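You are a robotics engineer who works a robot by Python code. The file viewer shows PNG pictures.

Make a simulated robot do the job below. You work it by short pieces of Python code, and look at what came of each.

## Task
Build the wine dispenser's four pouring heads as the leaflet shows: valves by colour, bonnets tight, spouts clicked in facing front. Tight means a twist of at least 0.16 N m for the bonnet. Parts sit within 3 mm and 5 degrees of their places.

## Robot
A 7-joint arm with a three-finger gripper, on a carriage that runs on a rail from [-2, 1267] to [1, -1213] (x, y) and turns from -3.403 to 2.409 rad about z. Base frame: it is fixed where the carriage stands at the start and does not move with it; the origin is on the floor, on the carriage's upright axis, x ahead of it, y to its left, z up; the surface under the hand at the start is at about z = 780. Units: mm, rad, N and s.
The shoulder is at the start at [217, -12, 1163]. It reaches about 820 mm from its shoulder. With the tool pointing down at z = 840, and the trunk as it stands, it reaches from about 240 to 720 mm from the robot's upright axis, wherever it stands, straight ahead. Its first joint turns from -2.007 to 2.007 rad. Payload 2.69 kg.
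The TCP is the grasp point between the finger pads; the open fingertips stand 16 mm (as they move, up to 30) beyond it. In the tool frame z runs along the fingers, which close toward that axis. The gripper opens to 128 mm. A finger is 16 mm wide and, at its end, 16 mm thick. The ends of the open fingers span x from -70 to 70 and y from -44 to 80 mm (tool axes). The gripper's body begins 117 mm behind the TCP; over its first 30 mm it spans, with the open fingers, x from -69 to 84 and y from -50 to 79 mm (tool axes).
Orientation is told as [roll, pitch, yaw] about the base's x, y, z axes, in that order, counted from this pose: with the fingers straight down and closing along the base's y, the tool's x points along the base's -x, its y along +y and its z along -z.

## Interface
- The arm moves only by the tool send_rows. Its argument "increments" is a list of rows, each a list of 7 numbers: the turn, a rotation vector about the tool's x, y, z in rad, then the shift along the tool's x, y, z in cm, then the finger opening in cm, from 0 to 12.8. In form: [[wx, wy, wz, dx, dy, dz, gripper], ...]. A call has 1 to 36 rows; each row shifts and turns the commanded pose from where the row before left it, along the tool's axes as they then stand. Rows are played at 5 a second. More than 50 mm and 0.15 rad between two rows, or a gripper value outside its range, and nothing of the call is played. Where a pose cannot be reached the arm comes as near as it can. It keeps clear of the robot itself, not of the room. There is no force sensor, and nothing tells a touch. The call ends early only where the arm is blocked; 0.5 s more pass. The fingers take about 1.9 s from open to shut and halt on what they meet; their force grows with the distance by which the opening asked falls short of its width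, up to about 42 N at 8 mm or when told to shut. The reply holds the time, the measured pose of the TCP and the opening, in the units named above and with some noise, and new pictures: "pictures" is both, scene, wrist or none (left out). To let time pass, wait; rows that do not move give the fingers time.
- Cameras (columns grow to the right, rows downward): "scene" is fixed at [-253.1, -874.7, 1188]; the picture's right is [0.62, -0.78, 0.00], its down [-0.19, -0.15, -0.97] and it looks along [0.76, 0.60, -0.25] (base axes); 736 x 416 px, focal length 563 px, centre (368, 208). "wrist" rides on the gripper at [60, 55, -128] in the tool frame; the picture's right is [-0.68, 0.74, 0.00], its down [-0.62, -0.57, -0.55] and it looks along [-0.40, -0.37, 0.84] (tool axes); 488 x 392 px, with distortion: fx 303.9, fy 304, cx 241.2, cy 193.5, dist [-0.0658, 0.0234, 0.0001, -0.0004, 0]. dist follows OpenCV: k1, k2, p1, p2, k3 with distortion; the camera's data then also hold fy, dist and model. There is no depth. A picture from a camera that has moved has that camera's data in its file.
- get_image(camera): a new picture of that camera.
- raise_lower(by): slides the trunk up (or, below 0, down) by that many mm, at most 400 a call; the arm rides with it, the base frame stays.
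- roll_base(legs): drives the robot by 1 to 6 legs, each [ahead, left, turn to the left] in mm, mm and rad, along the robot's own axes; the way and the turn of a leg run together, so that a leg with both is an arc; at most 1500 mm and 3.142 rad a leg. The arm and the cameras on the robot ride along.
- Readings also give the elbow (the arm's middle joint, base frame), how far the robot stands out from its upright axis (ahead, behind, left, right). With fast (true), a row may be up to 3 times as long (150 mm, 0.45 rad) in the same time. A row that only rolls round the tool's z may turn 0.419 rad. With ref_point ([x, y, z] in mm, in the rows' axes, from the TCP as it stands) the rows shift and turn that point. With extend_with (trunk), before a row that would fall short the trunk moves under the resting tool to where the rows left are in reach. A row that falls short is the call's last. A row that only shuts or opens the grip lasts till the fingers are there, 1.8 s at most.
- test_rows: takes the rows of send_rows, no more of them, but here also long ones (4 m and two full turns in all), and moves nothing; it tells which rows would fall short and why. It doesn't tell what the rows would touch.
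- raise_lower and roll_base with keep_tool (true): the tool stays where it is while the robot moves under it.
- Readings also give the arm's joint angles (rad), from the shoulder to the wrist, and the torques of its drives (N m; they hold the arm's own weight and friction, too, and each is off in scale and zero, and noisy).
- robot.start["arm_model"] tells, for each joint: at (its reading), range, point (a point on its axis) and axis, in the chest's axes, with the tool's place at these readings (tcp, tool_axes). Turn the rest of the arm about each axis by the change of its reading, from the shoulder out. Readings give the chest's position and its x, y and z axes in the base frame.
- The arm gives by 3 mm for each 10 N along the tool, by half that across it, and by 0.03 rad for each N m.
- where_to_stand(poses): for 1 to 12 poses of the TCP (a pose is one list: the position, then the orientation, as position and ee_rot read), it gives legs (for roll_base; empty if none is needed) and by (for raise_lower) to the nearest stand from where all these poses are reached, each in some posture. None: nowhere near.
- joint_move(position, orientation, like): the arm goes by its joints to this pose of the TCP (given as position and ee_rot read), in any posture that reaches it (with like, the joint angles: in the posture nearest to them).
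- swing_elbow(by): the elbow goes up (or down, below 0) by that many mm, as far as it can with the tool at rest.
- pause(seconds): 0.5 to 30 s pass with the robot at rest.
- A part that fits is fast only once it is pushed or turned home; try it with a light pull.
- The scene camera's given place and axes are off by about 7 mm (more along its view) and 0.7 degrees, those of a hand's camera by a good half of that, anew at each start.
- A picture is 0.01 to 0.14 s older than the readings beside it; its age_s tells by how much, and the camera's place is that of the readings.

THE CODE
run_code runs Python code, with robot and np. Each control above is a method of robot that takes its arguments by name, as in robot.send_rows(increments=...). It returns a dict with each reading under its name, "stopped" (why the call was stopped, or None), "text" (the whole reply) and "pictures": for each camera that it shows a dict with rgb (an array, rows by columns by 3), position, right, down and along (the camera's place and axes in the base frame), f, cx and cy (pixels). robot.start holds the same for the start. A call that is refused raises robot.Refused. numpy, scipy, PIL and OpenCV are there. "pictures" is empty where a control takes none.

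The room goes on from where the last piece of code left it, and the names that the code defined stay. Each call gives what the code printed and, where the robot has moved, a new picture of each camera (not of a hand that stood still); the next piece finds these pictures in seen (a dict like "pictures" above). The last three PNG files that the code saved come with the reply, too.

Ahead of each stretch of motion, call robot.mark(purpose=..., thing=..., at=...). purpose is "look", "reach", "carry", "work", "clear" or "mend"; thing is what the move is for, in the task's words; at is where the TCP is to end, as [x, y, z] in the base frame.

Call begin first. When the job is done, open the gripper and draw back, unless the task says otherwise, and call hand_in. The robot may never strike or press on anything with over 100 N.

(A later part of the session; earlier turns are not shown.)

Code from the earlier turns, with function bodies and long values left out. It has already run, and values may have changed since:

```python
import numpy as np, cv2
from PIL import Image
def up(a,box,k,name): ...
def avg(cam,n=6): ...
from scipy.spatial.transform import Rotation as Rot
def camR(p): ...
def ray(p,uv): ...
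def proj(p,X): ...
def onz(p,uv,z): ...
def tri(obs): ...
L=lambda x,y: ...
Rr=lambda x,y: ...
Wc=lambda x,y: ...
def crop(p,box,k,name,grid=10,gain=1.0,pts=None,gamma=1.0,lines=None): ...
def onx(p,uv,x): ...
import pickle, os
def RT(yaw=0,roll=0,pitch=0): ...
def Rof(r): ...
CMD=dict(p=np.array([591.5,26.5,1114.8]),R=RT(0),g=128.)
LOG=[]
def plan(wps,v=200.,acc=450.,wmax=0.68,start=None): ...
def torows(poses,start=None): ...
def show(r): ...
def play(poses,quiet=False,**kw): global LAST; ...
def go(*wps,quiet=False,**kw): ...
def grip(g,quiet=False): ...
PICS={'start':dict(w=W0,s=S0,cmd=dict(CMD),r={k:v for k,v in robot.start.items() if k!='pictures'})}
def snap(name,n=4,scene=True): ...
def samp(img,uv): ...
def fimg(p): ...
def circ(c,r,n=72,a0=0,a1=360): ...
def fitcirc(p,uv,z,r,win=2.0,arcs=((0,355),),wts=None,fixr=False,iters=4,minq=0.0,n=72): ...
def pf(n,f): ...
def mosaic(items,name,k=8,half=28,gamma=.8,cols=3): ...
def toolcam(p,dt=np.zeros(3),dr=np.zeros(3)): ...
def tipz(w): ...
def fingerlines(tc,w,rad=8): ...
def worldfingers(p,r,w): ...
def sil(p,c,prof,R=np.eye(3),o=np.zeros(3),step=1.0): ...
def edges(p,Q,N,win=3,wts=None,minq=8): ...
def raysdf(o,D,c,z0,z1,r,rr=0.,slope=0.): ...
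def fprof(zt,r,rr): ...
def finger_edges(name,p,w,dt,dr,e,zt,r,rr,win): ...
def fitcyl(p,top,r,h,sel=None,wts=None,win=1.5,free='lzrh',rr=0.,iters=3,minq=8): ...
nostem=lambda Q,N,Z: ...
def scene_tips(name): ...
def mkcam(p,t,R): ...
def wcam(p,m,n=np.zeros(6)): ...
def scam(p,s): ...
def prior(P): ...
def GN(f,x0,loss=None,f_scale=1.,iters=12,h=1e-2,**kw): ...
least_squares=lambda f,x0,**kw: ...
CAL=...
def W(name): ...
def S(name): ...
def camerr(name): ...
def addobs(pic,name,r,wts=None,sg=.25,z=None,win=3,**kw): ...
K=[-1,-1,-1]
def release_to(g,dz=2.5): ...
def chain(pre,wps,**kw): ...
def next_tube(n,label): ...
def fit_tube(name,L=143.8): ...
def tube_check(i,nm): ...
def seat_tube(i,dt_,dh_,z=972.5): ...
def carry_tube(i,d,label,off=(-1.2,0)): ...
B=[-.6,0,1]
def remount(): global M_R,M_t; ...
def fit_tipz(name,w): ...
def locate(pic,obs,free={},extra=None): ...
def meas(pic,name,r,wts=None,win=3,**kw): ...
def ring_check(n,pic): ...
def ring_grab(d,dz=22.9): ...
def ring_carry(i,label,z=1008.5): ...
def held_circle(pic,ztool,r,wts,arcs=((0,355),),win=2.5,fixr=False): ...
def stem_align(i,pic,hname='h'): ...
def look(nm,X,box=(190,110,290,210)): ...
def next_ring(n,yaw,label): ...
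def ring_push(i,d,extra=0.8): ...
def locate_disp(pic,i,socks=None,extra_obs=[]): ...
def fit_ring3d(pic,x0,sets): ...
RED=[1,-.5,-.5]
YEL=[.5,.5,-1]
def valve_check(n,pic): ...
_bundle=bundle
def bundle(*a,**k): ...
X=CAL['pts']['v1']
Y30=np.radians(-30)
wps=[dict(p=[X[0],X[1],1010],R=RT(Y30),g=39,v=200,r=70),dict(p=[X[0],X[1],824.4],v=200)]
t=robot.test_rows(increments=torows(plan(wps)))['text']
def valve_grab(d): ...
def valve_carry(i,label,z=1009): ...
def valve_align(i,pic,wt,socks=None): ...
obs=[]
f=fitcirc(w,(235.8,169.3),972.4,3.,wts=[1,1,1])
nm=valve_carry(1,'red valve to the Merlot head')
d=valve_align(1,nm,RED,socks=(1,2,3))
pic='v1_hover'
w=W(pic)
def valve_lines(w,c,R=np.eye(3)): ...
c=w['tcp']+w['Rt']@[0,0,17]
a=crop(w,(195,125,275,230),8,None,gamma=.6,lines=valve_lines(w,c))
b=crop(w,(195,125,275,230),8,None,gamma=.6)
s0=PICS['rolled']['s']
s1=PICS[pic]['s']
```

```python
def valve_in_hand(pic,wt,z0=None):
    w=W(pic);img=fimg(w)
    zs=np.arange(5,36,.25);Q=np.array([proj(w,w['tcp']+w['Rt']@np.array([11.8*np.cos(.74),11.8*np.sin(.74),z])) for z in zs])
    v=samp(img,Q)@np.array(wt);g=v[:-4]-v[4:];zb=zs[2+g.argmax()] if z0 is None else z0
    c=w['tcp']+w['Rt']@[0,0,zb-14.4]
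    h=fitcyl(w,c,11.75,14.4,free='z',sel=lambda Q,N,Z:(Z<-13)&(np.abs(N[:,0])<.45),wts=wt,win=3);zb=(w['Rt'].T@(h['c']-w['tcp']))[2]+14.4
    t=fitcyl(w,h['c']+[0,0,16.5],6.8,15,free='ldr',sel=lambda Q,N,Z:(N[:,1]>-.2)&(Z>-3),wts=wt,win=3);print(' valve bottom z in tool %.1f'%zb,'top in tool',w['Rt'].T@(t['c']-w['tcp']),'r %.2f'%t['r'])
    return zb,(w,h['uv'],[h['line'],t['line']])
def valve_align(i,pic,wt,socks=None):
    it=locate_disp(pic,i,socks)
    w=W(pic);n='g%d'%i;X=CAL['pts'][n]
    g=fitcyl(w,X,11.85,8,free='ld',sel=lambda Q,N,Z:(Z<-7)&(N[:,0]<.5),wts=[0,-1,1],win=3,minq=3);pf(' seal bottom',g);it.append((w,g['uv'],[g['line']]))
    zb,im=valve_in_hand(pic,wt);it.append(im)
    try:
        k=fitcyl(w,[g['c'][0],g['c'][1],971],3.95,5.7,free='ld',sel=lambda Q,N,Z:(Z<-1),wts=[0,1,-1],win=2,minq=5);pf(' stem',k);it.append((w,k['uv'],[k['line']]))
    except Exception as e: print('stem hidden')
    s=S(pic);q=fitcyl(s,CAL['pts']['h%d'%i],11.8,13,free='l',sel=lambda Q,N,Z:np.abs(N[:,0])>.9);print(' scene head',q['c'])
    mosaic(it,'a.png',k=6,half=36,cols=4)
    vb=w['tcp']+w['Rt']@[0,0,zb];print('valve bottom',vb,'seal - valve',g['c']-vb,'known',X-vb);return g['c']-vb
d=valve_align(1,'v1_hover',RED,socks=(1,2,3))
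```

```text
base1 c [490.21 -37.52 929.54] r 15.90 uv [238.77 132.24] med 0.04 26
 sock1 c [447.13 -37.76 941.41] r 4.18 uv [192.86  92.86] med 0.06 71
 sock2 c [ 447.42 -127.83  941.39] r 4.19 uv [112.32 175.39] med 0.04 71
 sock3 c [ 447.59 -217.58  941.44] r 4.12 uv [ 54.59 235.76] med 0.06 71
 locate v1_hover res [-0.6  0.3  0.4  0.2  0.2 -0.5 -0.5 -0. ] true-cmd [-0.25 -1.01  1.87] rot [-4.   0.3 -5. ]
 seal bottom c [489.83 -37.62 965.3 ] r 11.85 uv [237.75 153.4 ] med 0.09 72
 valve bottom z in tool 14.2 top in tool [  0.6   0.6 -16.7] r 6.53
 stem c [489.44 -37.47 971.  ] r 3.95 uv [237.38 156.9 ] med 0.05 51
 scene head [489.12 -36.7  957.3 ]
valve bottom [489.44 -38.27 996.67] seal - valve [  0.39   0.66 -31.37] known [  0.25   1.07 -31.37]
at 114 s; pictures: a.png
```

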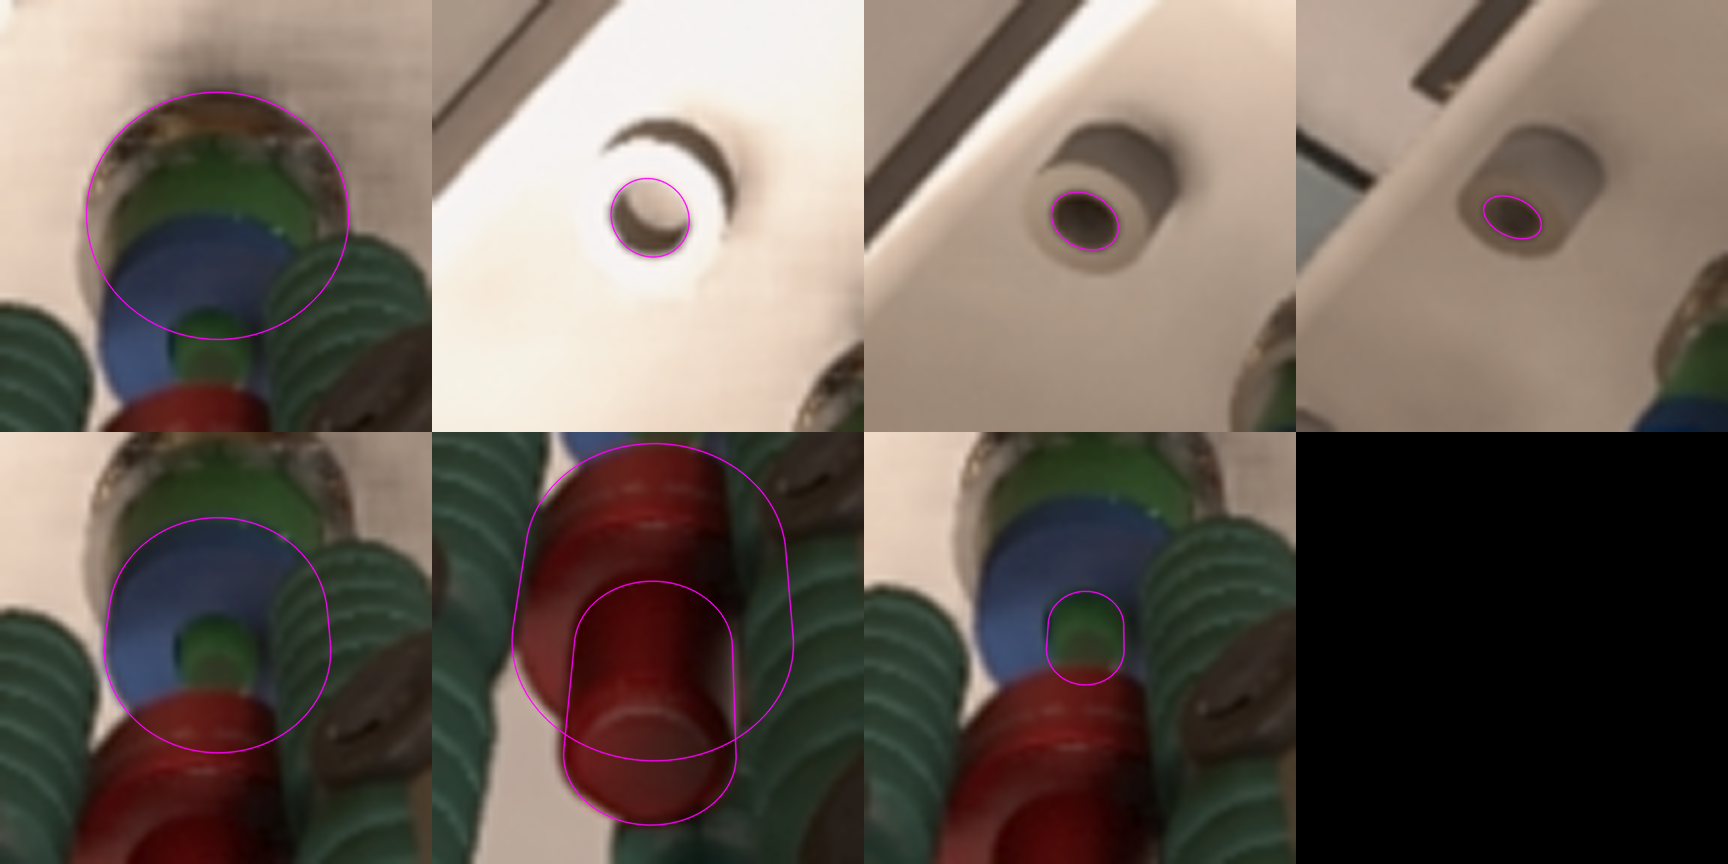

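```python
p=CMD['p']+[.15,.85,0]
go(dict(p=p+[0,0,-10],g=22.,v=35,r=2),dict(p=p+[0,0,-22],v=20))
look('v1_in',CAL['pts']['g1'],box=(190,120,290,230))
```

```text
t 115.3 pos [490.9, -36.6, 993.8] err [ 1.06 -0.24  6.8 ] roterr(mrad) [ 4. -6. -5.] w 23.0 stop None 
   q [0.463, -1.215, 0.618, 1.651, -0.272, 1.012, 0.487] tau [0.47, -0.34, -9.63, -1.21, 0.01, 0.47, 0.06] chestz 1183.6
v1_in cam-implied tcp - cmd [ 1.92 -1.04  7.47] rot [ 2.7 -6.6 -6.6]
at 115 s; pictures: scene, wrist, a.png
```

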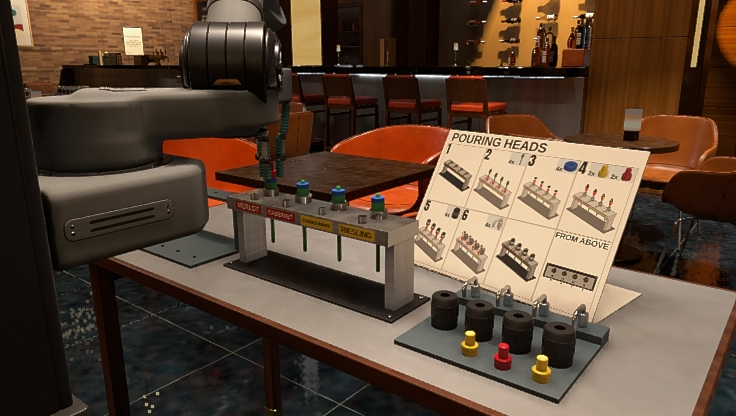

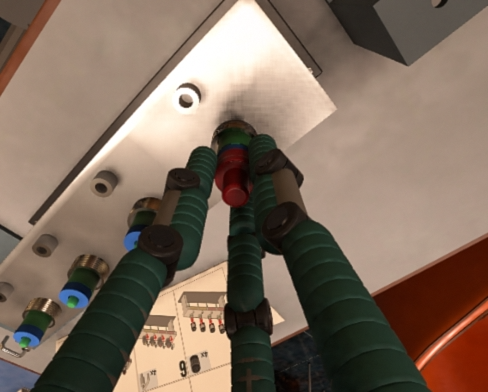

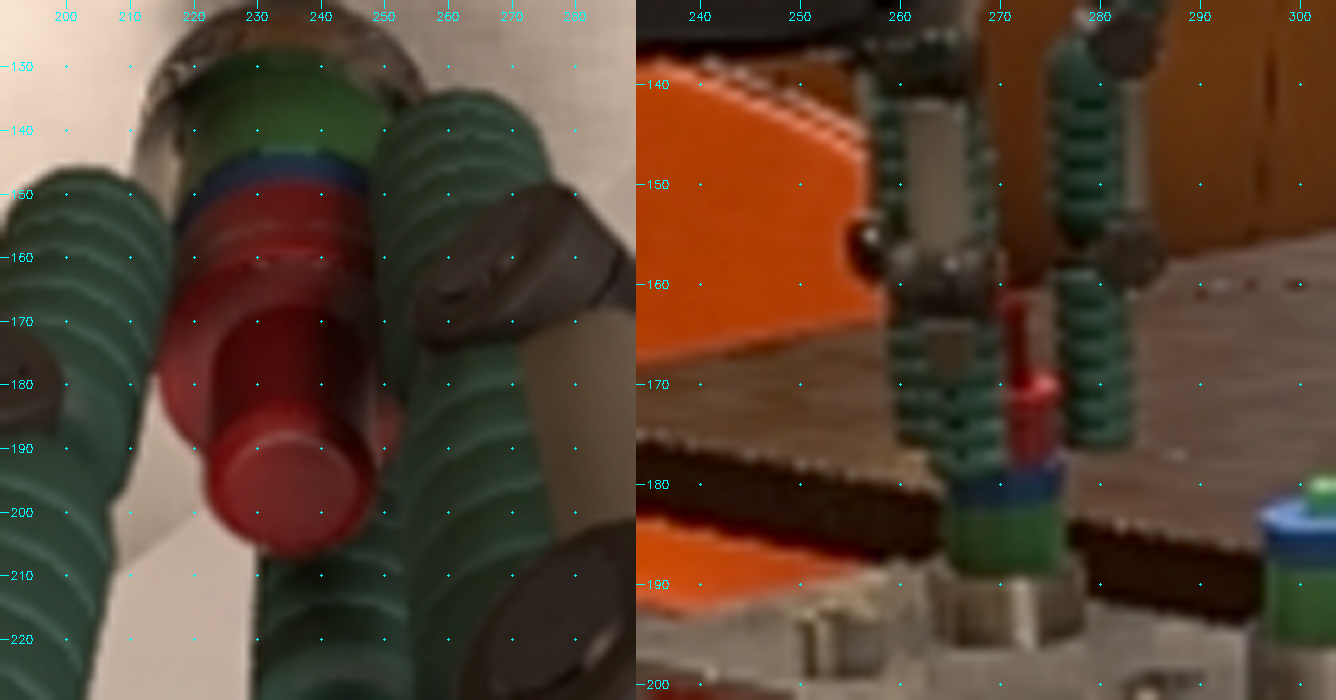

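```python
def next_valve(n,label,pre,zclear=1044):
    X=CAL['pts'][n];p=CMD['p'].copy()
    robot.mark(purpose='clear',thing='seated valve',at=[p[0],p[1],zclear])
    play(pre,quiet=True)
    robot.mark(purpose='reach',thing=label,at=[X[0],X[1],831.8])
    go(dict(p=[p[0],p[1],zclear+6],v=150,r=14),dict(p=[X[0],X[1],1010],R=RT(Y30),g=32,v=235,r=70),dict(p=[X[0],X[1],838],v=200))
    return valve_check(n,n+'_at')
p=CMD['p'].copy();R=CMD['R']
d=next_valve('v3','second red valve',[(p+[0,0,5],R,22.),(p+[0,0,7],R,38.),(p+[0,0,7.5],R,38.)])
s=S('v3_at');crop(s,(235,150,400,230),8,'b.png',gamma=.8);
```

```text
t 120.6 pos [398.2, -591.8, 839.1] err [-2.1 -2.7  1.1] roterr(mrad) [-1.  2. -4.] w 31.9 stop None 
   q [1.372, -0.796, 0.925, 1.848, -0.106, 0.426, -0.159] tau [0.34, -0.99, -18.38, -2.56, 0.15, -0.08, 0.02] chestz 1180.3
 base c [ 399.14 -589.65  801.7 ] r 10.75 uv [237.16 156.52] med 0.18 140
 locate v3_at res [ 0.2 -0. ] true-cmd [-1.19 -2.64  0.92] rot [-0.9  0.7 -3.4]
valve base top - tcp [ -0.11   2.21 -37.21] valve [ 399.   -589.53  801.71]
at 121 s; pictures: scene, wrist, a.png, b.png
```

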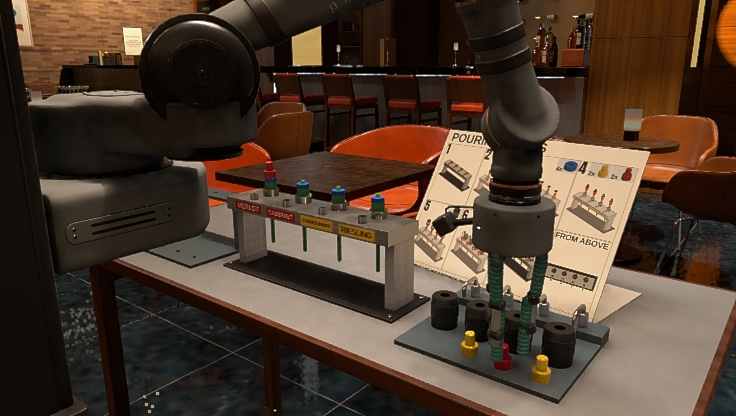

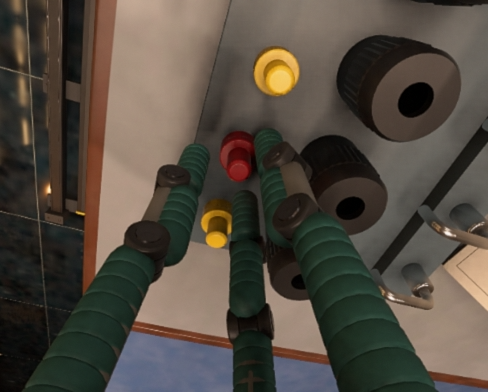

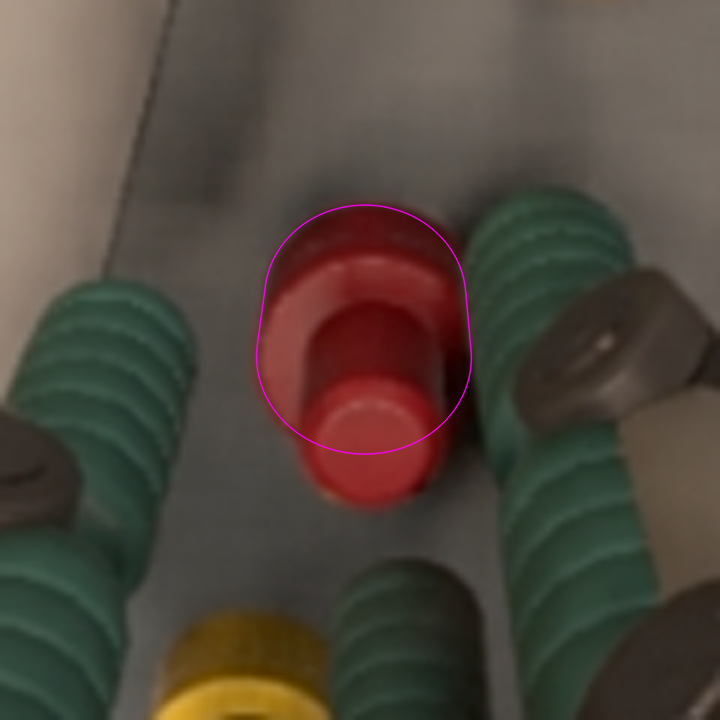

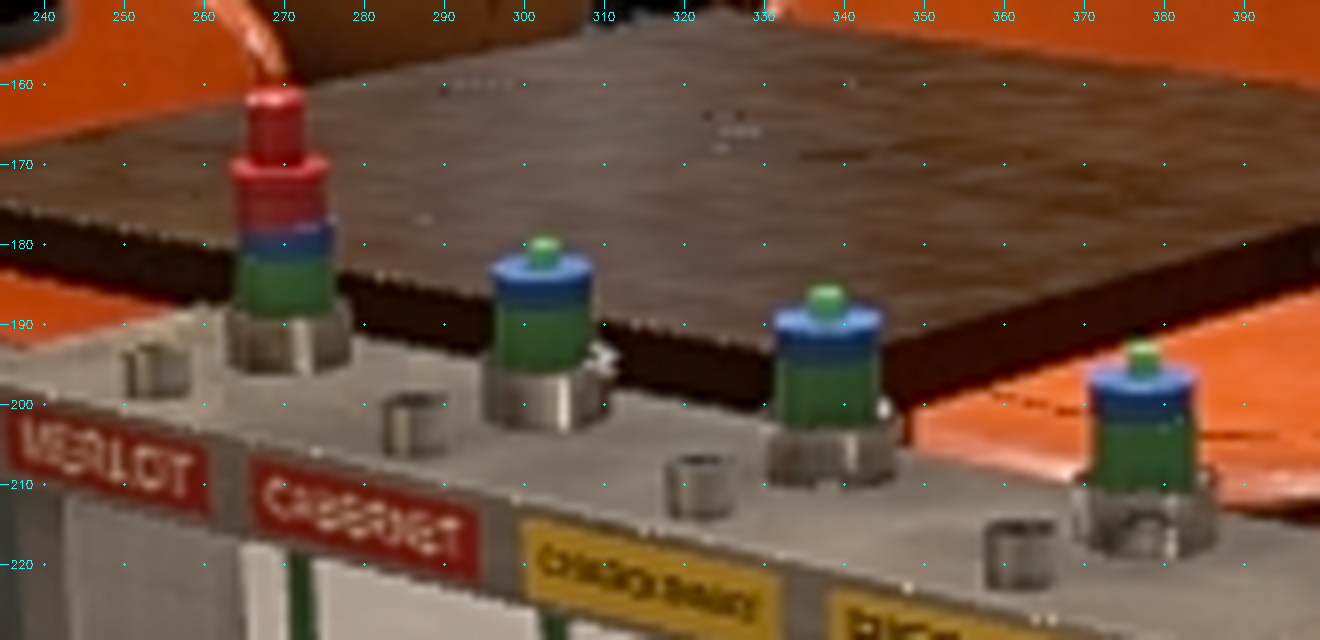

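```python
def valve_check(n,pic,new=True):
    if new: snap(pic)
    CAL['noise'].pop(pic,None);locate(pic,[]);w=W(pic);X=CAL['pts'][n];wt=RED if n in('v1','v3') else YEL
    CAL['pts'][n+'b']=np.array([X[0],X[1],801.7])
    f=fitcyl(w,CAL['pts'][n+'b'],11.7,14.4,free='ld',win=6,wts=wt,sel=lambda Q,N,Z:(N[:,1]<.5)&(N[:,0]<.5),iters=4,minq=5);pf(' base',f)
    t=fitcyl(w,f['c']+[0,0,16.3],6.6,15,free='ldr',sel=lambda Q,N,Z:(N[:,1]>.1)&(Z>-3),wts=wt,win=3);pf(' neck',t)
    P=locate(pic,[(n+'b',f['uv'],.25)],{n+'b':np.array([.8,.8,.4])})
    w=W(pic);d=P[n+'b']-w['tcp'];print('valve base top - tcp',d,'valve',P[n+'b']);mosaic([(w,f['uv'],[f['line'],t['line']])],'a.png',half=60,k=6,cols=1);return d
def valve_grab(d):
    p=CMD['p']+[d[0],d[1],d[2]+30.0];R=CMD['R']
    r=play([(CMD['p']*.4+p*.6,R,CMD['g']),(p,R,CMD['g']),(p,R,7.5),(p,R,7.5)]);assert 9<r['gripper_width']<16;return r
d=valve_check('v3','v3_at',new=False)
valve_grab(d)
look('v3_grip',CAL['pts']['v3'])
```

```text
locate v3_at res [] true-cmd [-1.57 -2.76  0.94] rot [-0.9  0.8 -3.4]
 base c [ 399.65 -590.23  801.7 ] r 11.70 uv [238.55 157.8 ] med 0.05 106
 neck c [ 399.45 -590.5   818.  ] r 6.33 uv [237.85 171.18] med 0.03 63
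 locate v3_at res [ 0.2 -0.1] true-cmd [-1.39 -2.55  0.86] rot [-0.9  0.7 -3.4]
valve base top - tcp [  0.91   1.73 -37.09] valve [ 399.81 -589.92  801.77]
t 122.7 pos [400.0, -589.6, 832.8] err [-1.21 -2.23  1.89] roterr(mrad) [-2.  0. -2.] w 13.9 stop None 
   q [1.368, -0.798, 0.946, 1.843, -0.101, 0.405, -0.15] tau [-0.01, -0.48, -18.2, -2.9, 0.03, 0.01, 0.07] chestz 1180.3
v3_grip cam-implied tcp - cmd [-2.54 -3.08  1.33] rot [-0.6 -3.3 -3.9]
at 123 s; pictures: scene, wrist, a.png
```

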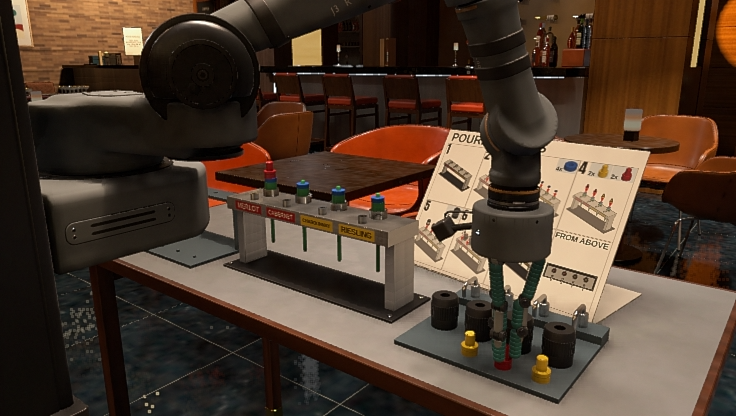

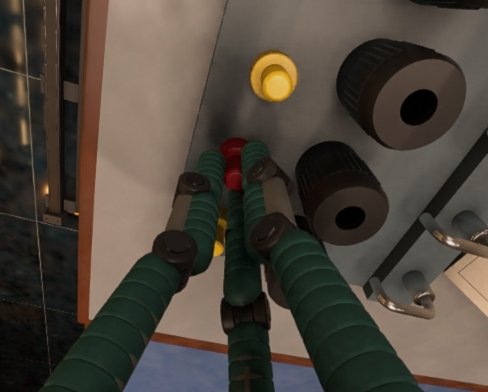

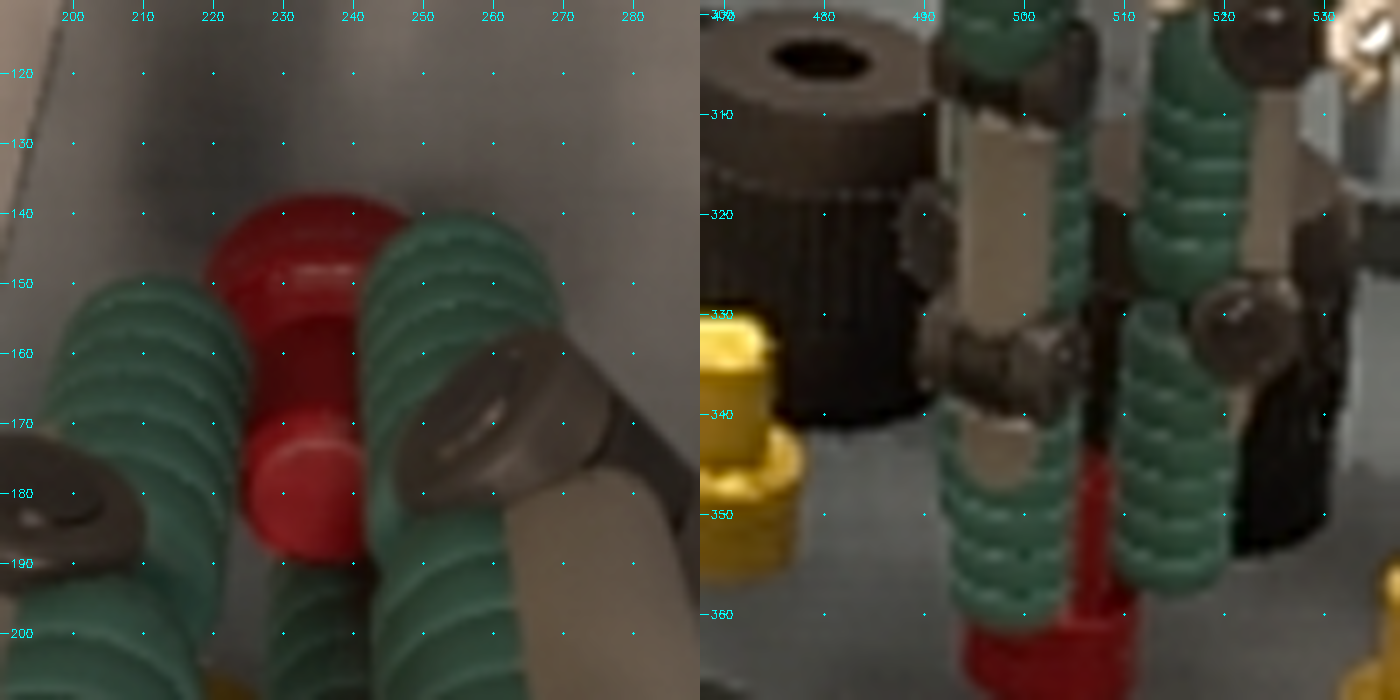

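```python
def valve_carry(i,label,z=1023,off=(0,.6)):
    H=CAL['pts']['g%d'%i]+[off[0],off[1],0];p=CMD['p'].copy()
    robot.mark(purpose='carry',thing=label,at=[H[0],H[1],1010])
    go(dict(p=[p[0],p[1],p[2]+40],v=110,r=5),dict(p=[p[0],p[1],1042],v=220,r=50),dict(p=[H[0],H[1],1048],R=RT(0),v=230,r=15),dict(p=[H[0],H[1],z],v=60))
    nm='v%d_hover'%i;look(nm,H);os.replace('a.png','b.png');return nm
def valve_in_hand(pic,wt,z0=None):
    w=W(pic);img=fimg(w)
    zs=np.arange(25,52,.25);Q=np.array([proj(w,w['tcp']+w['Rt']@np.array([11.7*np.cos(.74),11.7*np.sin(.74),z])) for z in zs])
    v=samp(img,Q)@np.array(wt);g=v[:-6]-v[6:];zb=zs[3+g.argmax()] if z0 is None else z0
    c=w['tcp']+w['Rt']@[0,0,zb-14.4]
    h=fitcyl(w,c,11.7,14.4,free='lz',sel=lambda Q,N,Z:(Z<-13)&(N[:,0]<.5)&(N[:,0]>-.9),wts=wt,win=3);q=w['Rt'].T@(h['c']-w['tcp']);zb=q[2]+14.4
    t=fitcyl(w,h['c']+[0,0,16.3],6.4,15,free='ld',sel=lambda Q,N,Z:(N[:,1]>.3)&(N[:,0]<.4)&(Z>-3),wts=wt,win=3);print(' valve bottom z in tool %.1f'%zb,q[:2],'top in tool',w['Rt'].T@(t['c']-w['tcp']))
    return zb,(w,h['uv'],[h['line'],t['line']])
nm=valve_carry(2,'red valve to the Cabernet head')
d=valve_align(2,nm,RED)
```

```text
t 127.2 pos [491.6, -128.9, 1024.7] err [ 1.29 -1.9   1.7 ] roterr(mrad) [ 2.  1. -6.] w 13.9 stop None 
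   q [0.557, -1.129, 0.431, 1.829, -0.274, 1.03, 0.3] tau [0.4, -0.86, -15.23, -4.42, 0.01, -0.12, 0.11] chestz 1179.6
v2_hover cam-implied tcp - cmd [-0.16 -2.65  2.56] rot [ 1.1  1.7 -5.7]
 base2 c [ 489.59 -128.65  929.54] r 15.90 uv [237.7  124.12] med 0.04 26
 sock2 c [ 446.47 -128.86  941.39] r 4.20 uv [194.37  85.89] med 0.09 66
 sock3 c [ 446.63 -219.15  941.44] r 4.21 uv [117.06 165.65] med 0.04 71
 sock4 c [ 446.84 -309.28  941.42] r 4.06 uv [ 60.66 225.4 ] med 0.07 71
 locate v2_hover res [-0.  -0.1  0.4 -0.1  0.5 -0.2 -0.2  0.1] true-cmd [ 0.69 -1.8   1.94] rot [ 1.7  1.3 -5.9]
 seal bottom c [ 490.62 -127.68  965.3 ] r 11.85 uv [237.47 143.3 ] med 0.06 68
 valve bottom z in tool 44.7 [-0.19  0.19] top in tool [-0.41 -0.53 13.98]
 stem c [ 489.84 -127.17  971.  ] r 3.95 uv [237.16 145.53] med 0.13 19
 scene head [ 490.34 -127.62  957.3 ]
valve bottom [ 490.94 -128.73  980.26] seal - valve [ -0.32   1.05 -14.96] known [ -0.63   1.13 -14.96]
at 127 s; pictures: scene, wrist, b.png, a.png
```

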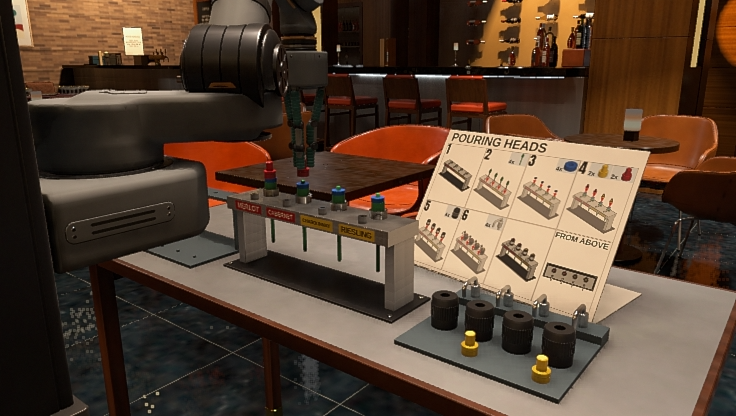

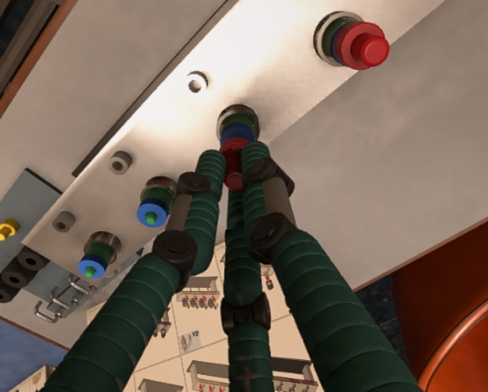

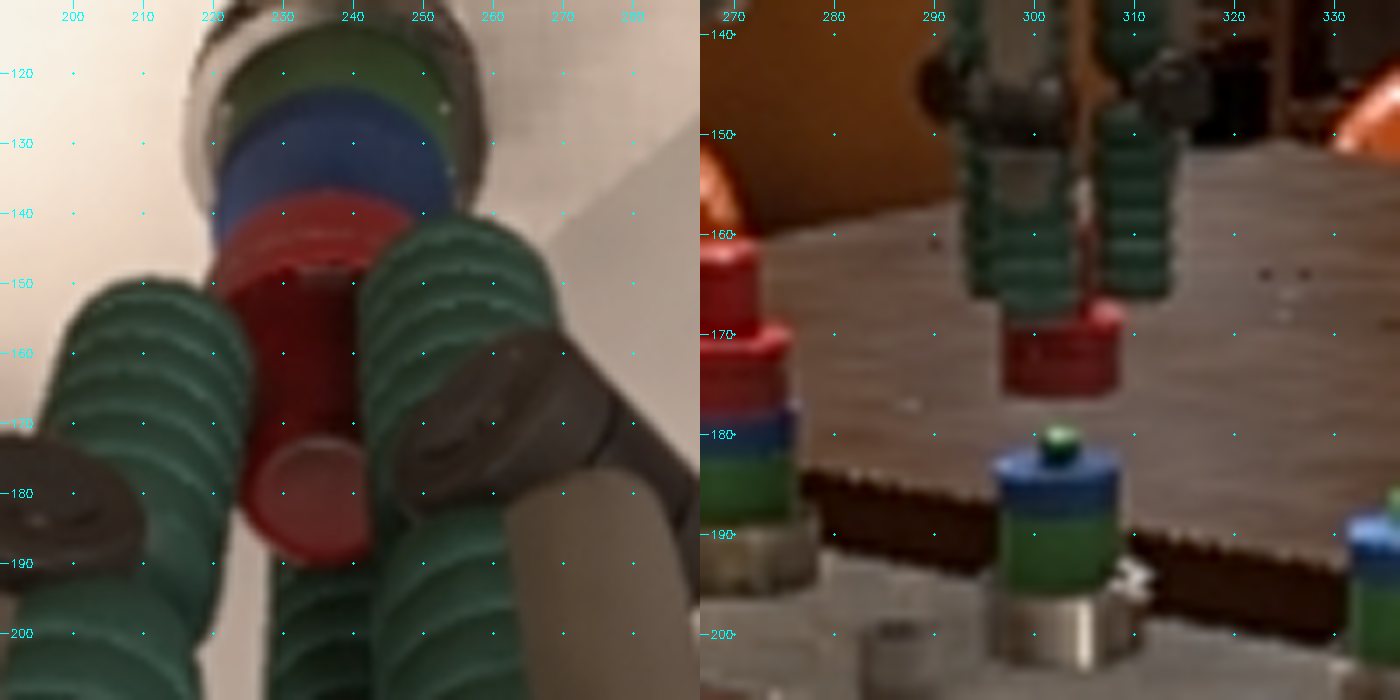

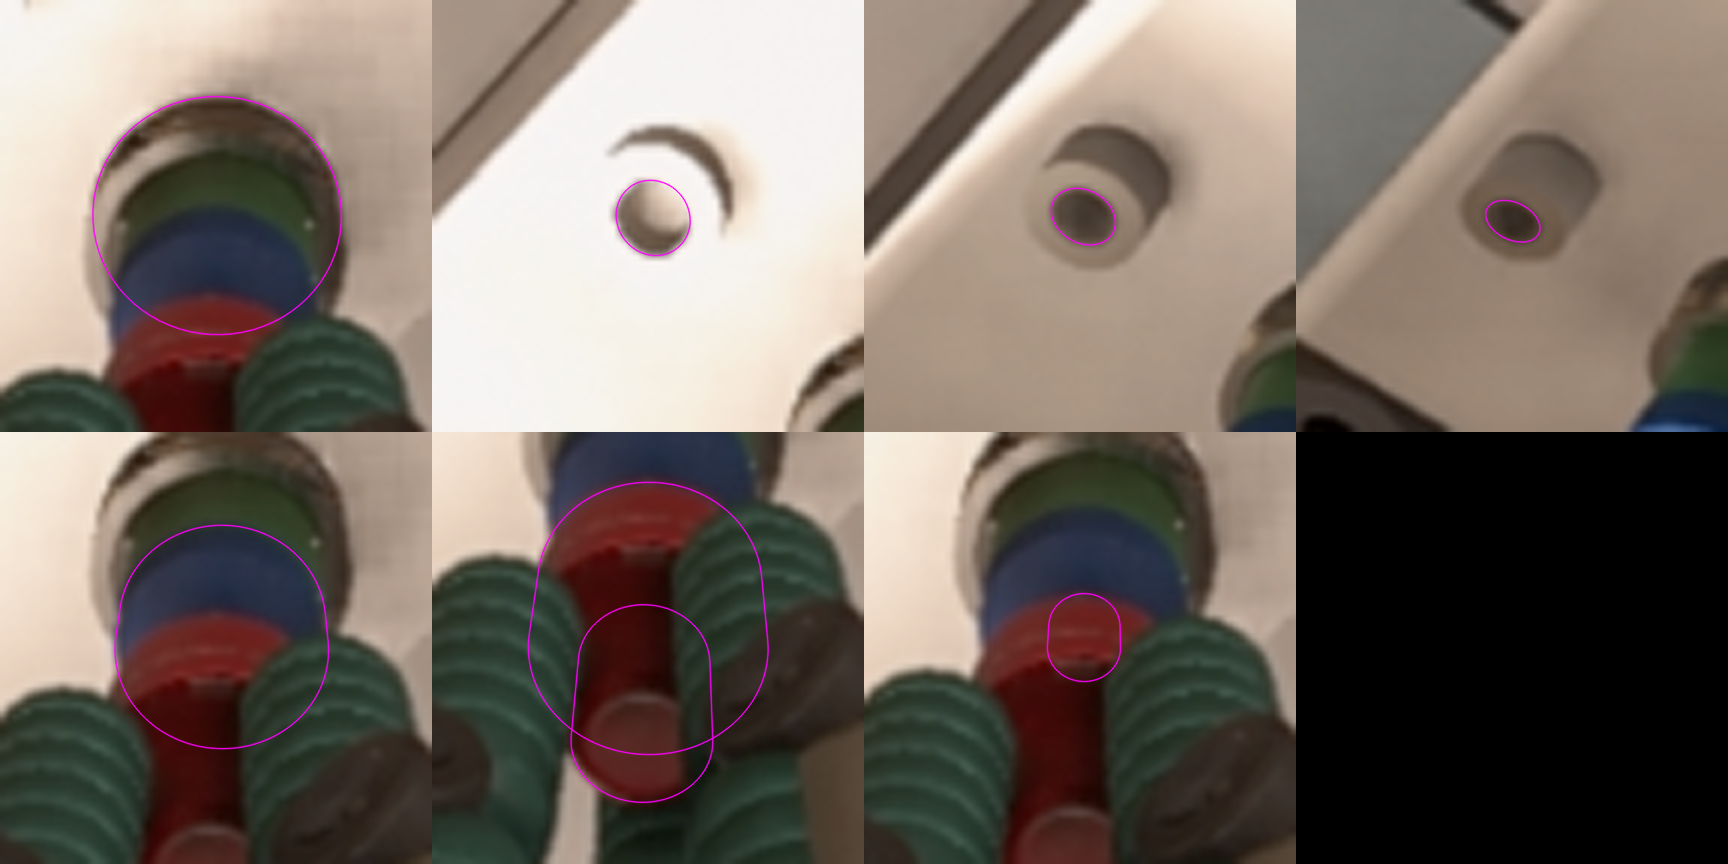

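```python
def valve_push(i,d):
    p=CMD['p']+[d[0],d[1],0]
    go(dict(p=p+[0,0,-4],v=18,r=1),dict(p=p+[0,0,d[2]-1.2],v=20))
    look('v%d_down'%i,CAL['pts']['g%d'%i])
valve_push(2,np.array([-.6,.95,-15]))
```

```text
t 128.3 pos [489.9, -126.4, 1009.9] err [ 0.19 -0.35  3.1 ] roterr(mrad) [-0. -1. -6.] w 13.9 stop None 
   q [0.604, -1.19, 0.48, 1.817, -0.262, 0.988, 0.328] tau [-0.14, 0.14, -12.34, -3.68, 0.01, -0.22, 0.03] chestz 1179.2
v2_down cam-implied tcp - cmd [-0.31 -1.8   3.22] rot [ 0.8 -0.8 -6.9]
at 128 s; pictures: scene, wrist, a.png
```

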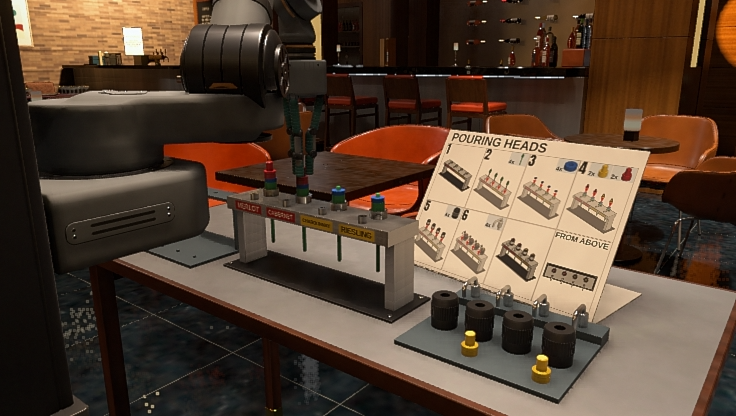

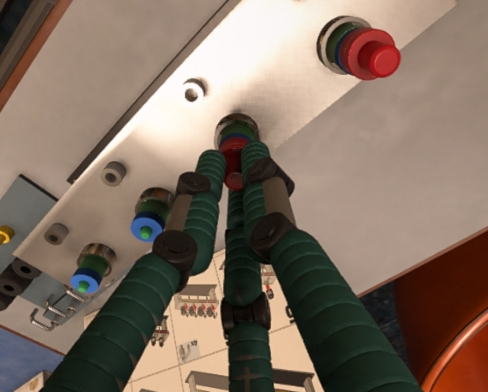

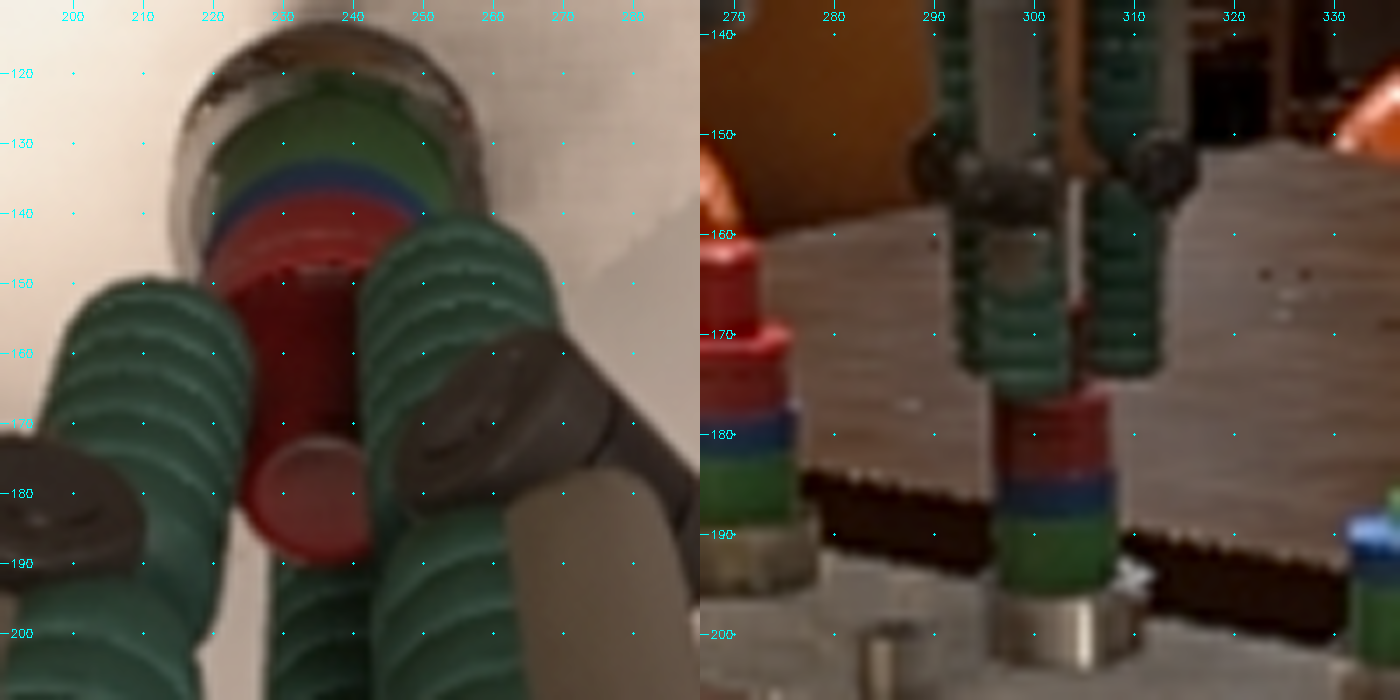

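```python
CMD['p']=CMD['p']+[-.3,-1.5,1.2];CMD['R']=Rot.from_rotvec([0,0,-.004]).as_matrix()@CMD['R']
d=next_valve('v2','first yellow valve',release_to(32,2))
assert np.abs(d[:2]).max()<4 and -39<d[2]<-33
os.replace('a.png','c.png')
valve_grab(d)
nm=valve_carry(3,'yellow valve to the Chardonnay head',off=(0,0))
d=valve_align(3,nm,YEL)
```

```text
t 132.7 pos [406.6, -536.8, 837.7] err [ 2.8  0.  -0.3] roterr(mrad) [3. 1. 1.] w 31.5 stop None 
   q [1.314, -0.867, 0.894, 1.981, -0.073, 0.314, -0.009] tau [0.16, -0.65, -17.66, -2.24, 0.14, -0.1, 0.11] chestz 1182.3
 locate v2_at res [] true-cmd [3.03 0.05 0.05] rot [ 3.6  2.4 -1.3]
 base c [ 404.79 -538.03  801.7 ] r 11.70 uv [232.43 161.5 ] med 0.06 109
 neck c [ 404.64 -538.08  818.  ] r 6.82 uv [231.45 174.74] med 0.04 68
 locate v2_at res [-0.1 -0.2] true-cmd [ 2.83  0.27 -0.09] rot [ 3.6  2.4 -1.3]
valve base top - tcp [ -2.1   -1.12 -36.1 ] valve [ 404.53 -537.65  801.81]
t 134.7 pos [402.9, -537.4, 833.8] err [1.2  0.52 1.9 ] roterr(mrad) [3. 1. 1.] w 14.1 stop None 
   q [1.319, -0.866, 0.909, 1.981, -0.068, 0.295, -0.01] tau [-0.48, -0.36, -16.96, -2.37, -0.04, -0.01, 0.1] chestz 1182.3
t 138.6 pos [489.8, -217.4, 1025.4] err [ 0.27 -0.05  2.4 ] roterr(mrad) [-0. -5. -3.] w 14.1 stop None 
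   q [0.78, -1.171, 0.4, 1.89, -0.267, 0.99, 0.133] tau [0.03, -0.63, -13.7, -4.17, 0.12, -0.13, 0.1] chestz 1182.1
v3_hover cam-implied tcp - cmd [ 0.15 -1.2   2.21] rot [-2.2 -7.9 -3.8]
 base3 c [ 490.87 -218.81  929.53] r 15.90 uv [237.54 125.81] med 0.07 26
 sock3 c [ 447.69 -218.96  941.44] r 4.18 uv [194.32  87.99] med 0.09 69
 sock4 c [ 447.77 -309.32  941.42] r 4.15 uv [116.88 167.1 ] med 0.05 71
 locate v3_hover res [-0.5 -0.3  0.3  0.   0.8 -0.3] true-cmd [ 0.03 -0.15  1.83] rot [-0.9 -6.5 -3.4]
 seal bottom c [ 489.93 -217.9   964.87] r 11.85 uv [236.26 144.66] med 0.08 67
 valve bottom z in tool 44.5 [-0.17  0.18] top in tool [-0.17 -0.13 13.85]
 stem c [ 488.6  -215.36  971.  ] r 3.95 uv [237.67 144.76] med 0.30 12
 scene head [ 489.71 -217.62  957.22]
valve bottom [ 489.85 -217.54  980.29] seal - valve [  0.08  -0.36 -15.42] known [ -0.32   0.19 -15.42]
at 139 s; pictures: scene, wrist, c.png, b.png, a.png
```

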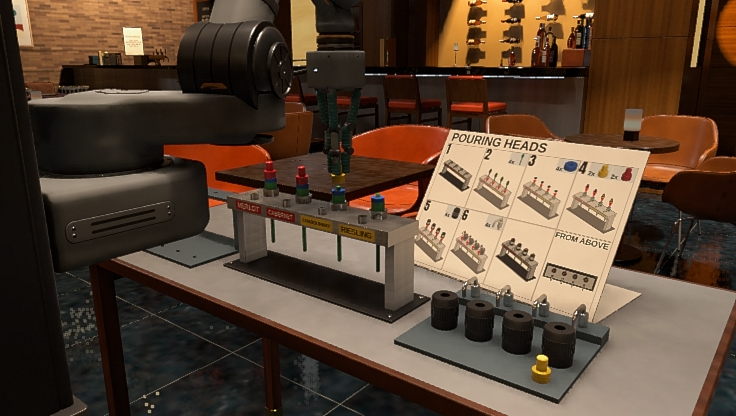

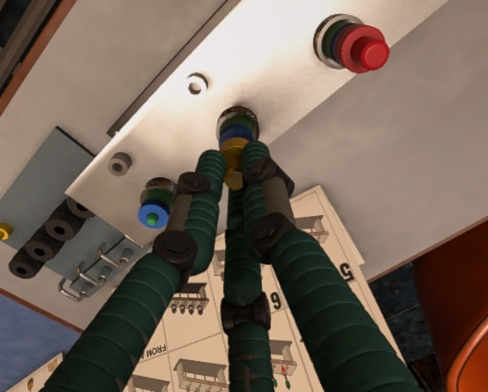

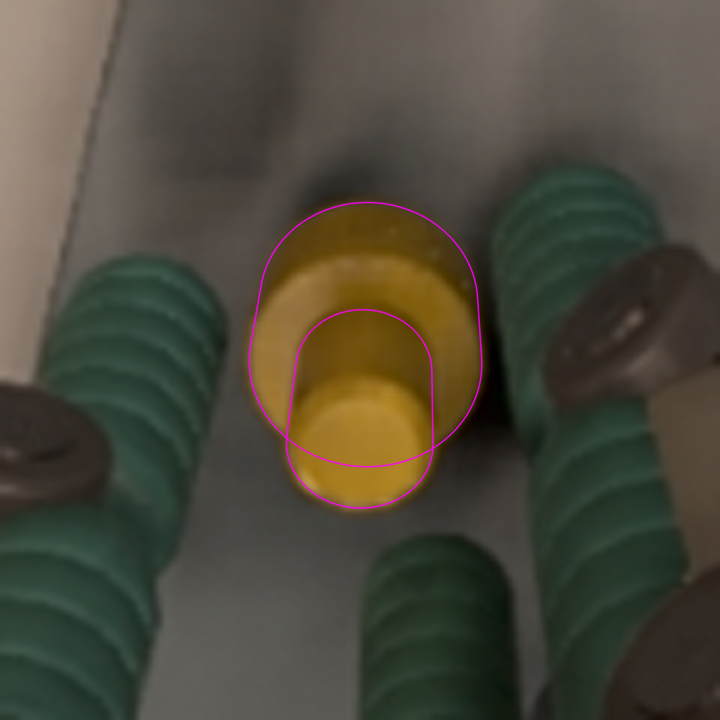

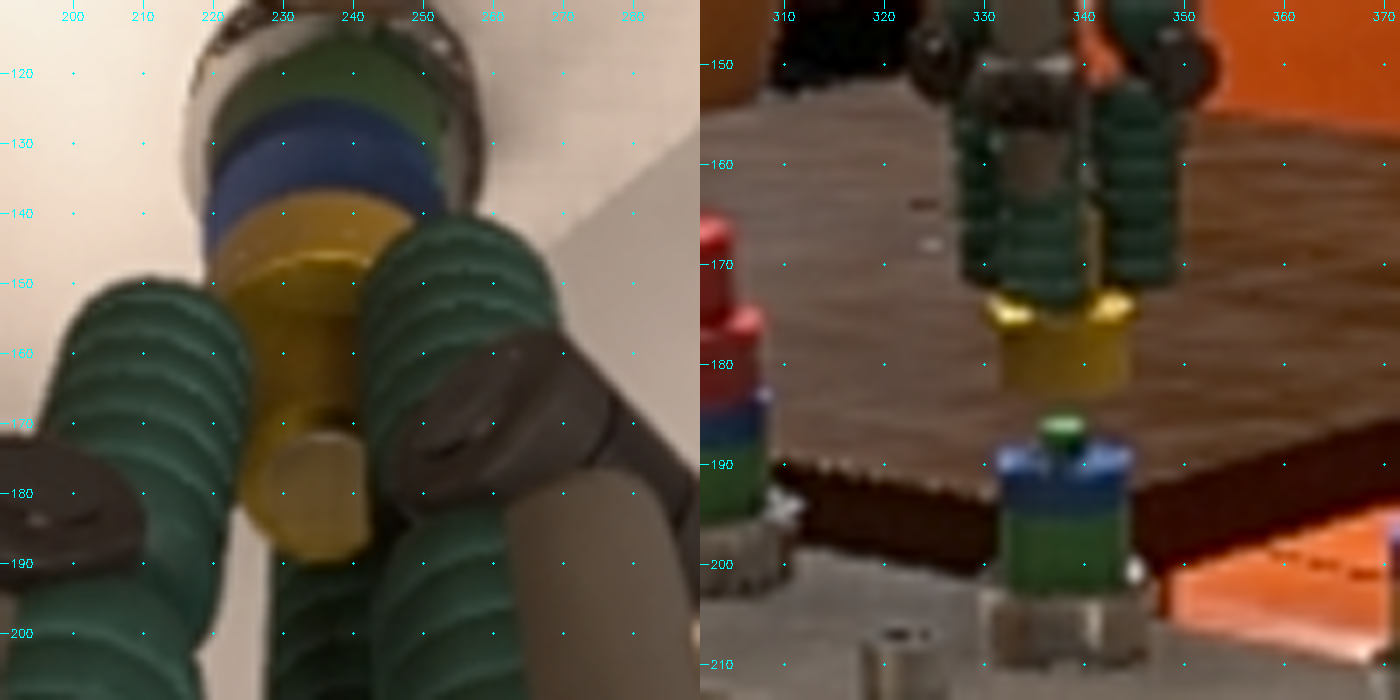

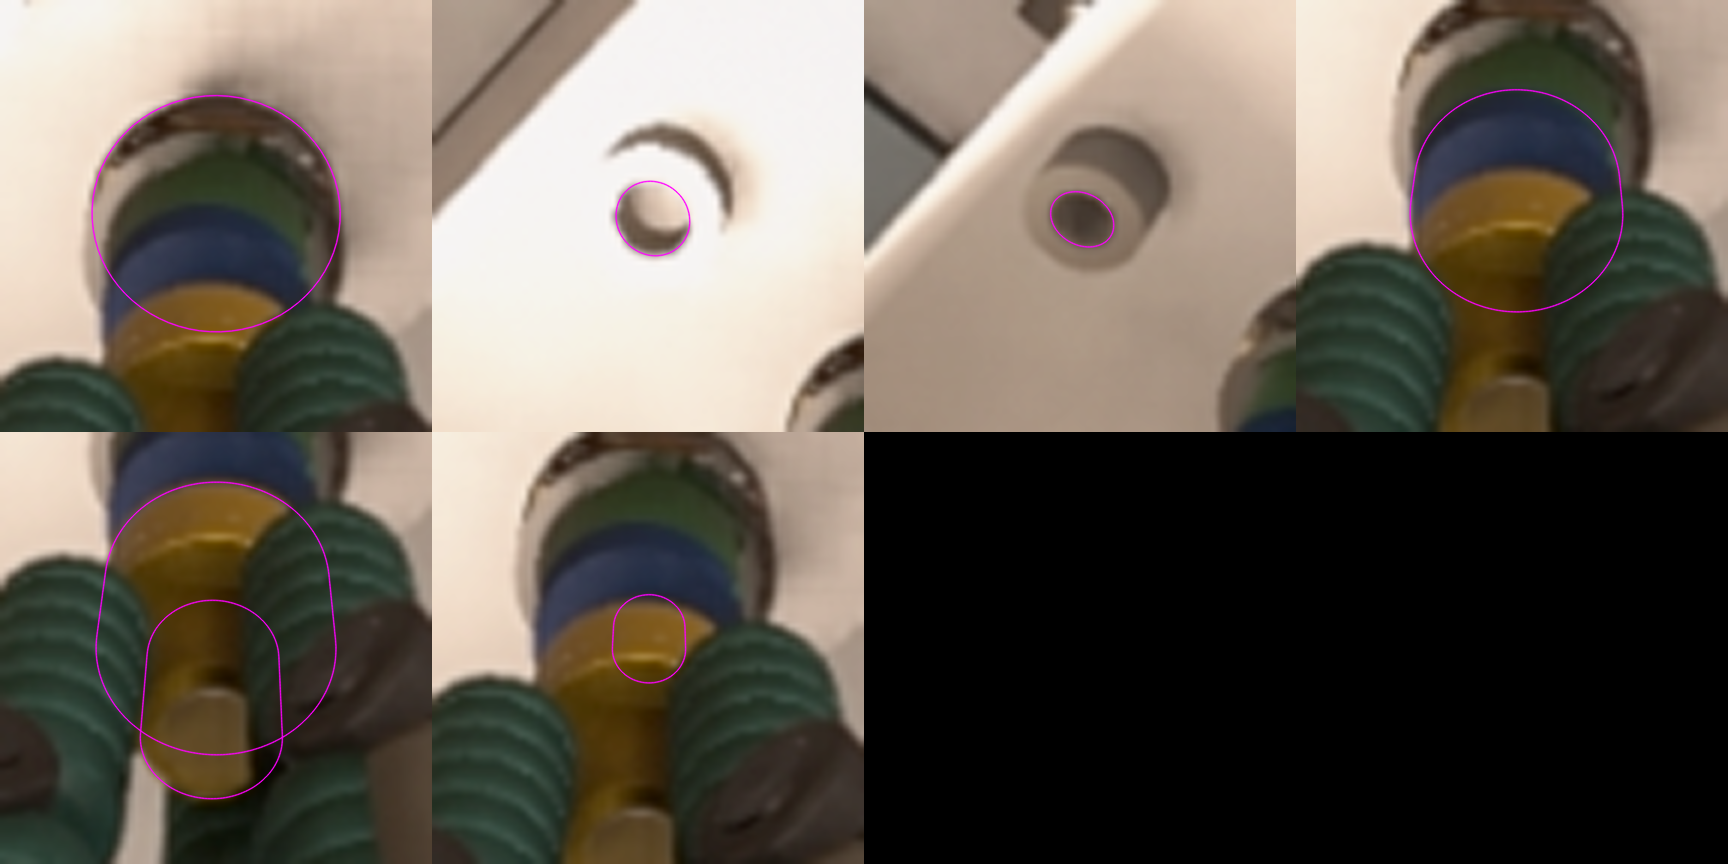

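```python
valve_push(3,np.array([-.1,-.35,-15.2]))
```

```text
t 139.9 pos [490.7, -216.5, 1010.9] err [1.27 1.2  4.3 ] roterr(mrad) [-0. -8. -4.] w 14.1 stop None 
   q [0.785, -1.178, 0.433, 1.906, -0.25, 0.929, 0.15] tau [-0.19, -0.86, -10.96, -3.0, 0.12, -0.06, 0.1] chestz 1181.9
v3_down cam-implied tcp - cmd [0.56 1.14 3.84] rot [-0.8 -6.3 -3.5]
at 140 s; pictures: scene, wrist, a.png
```

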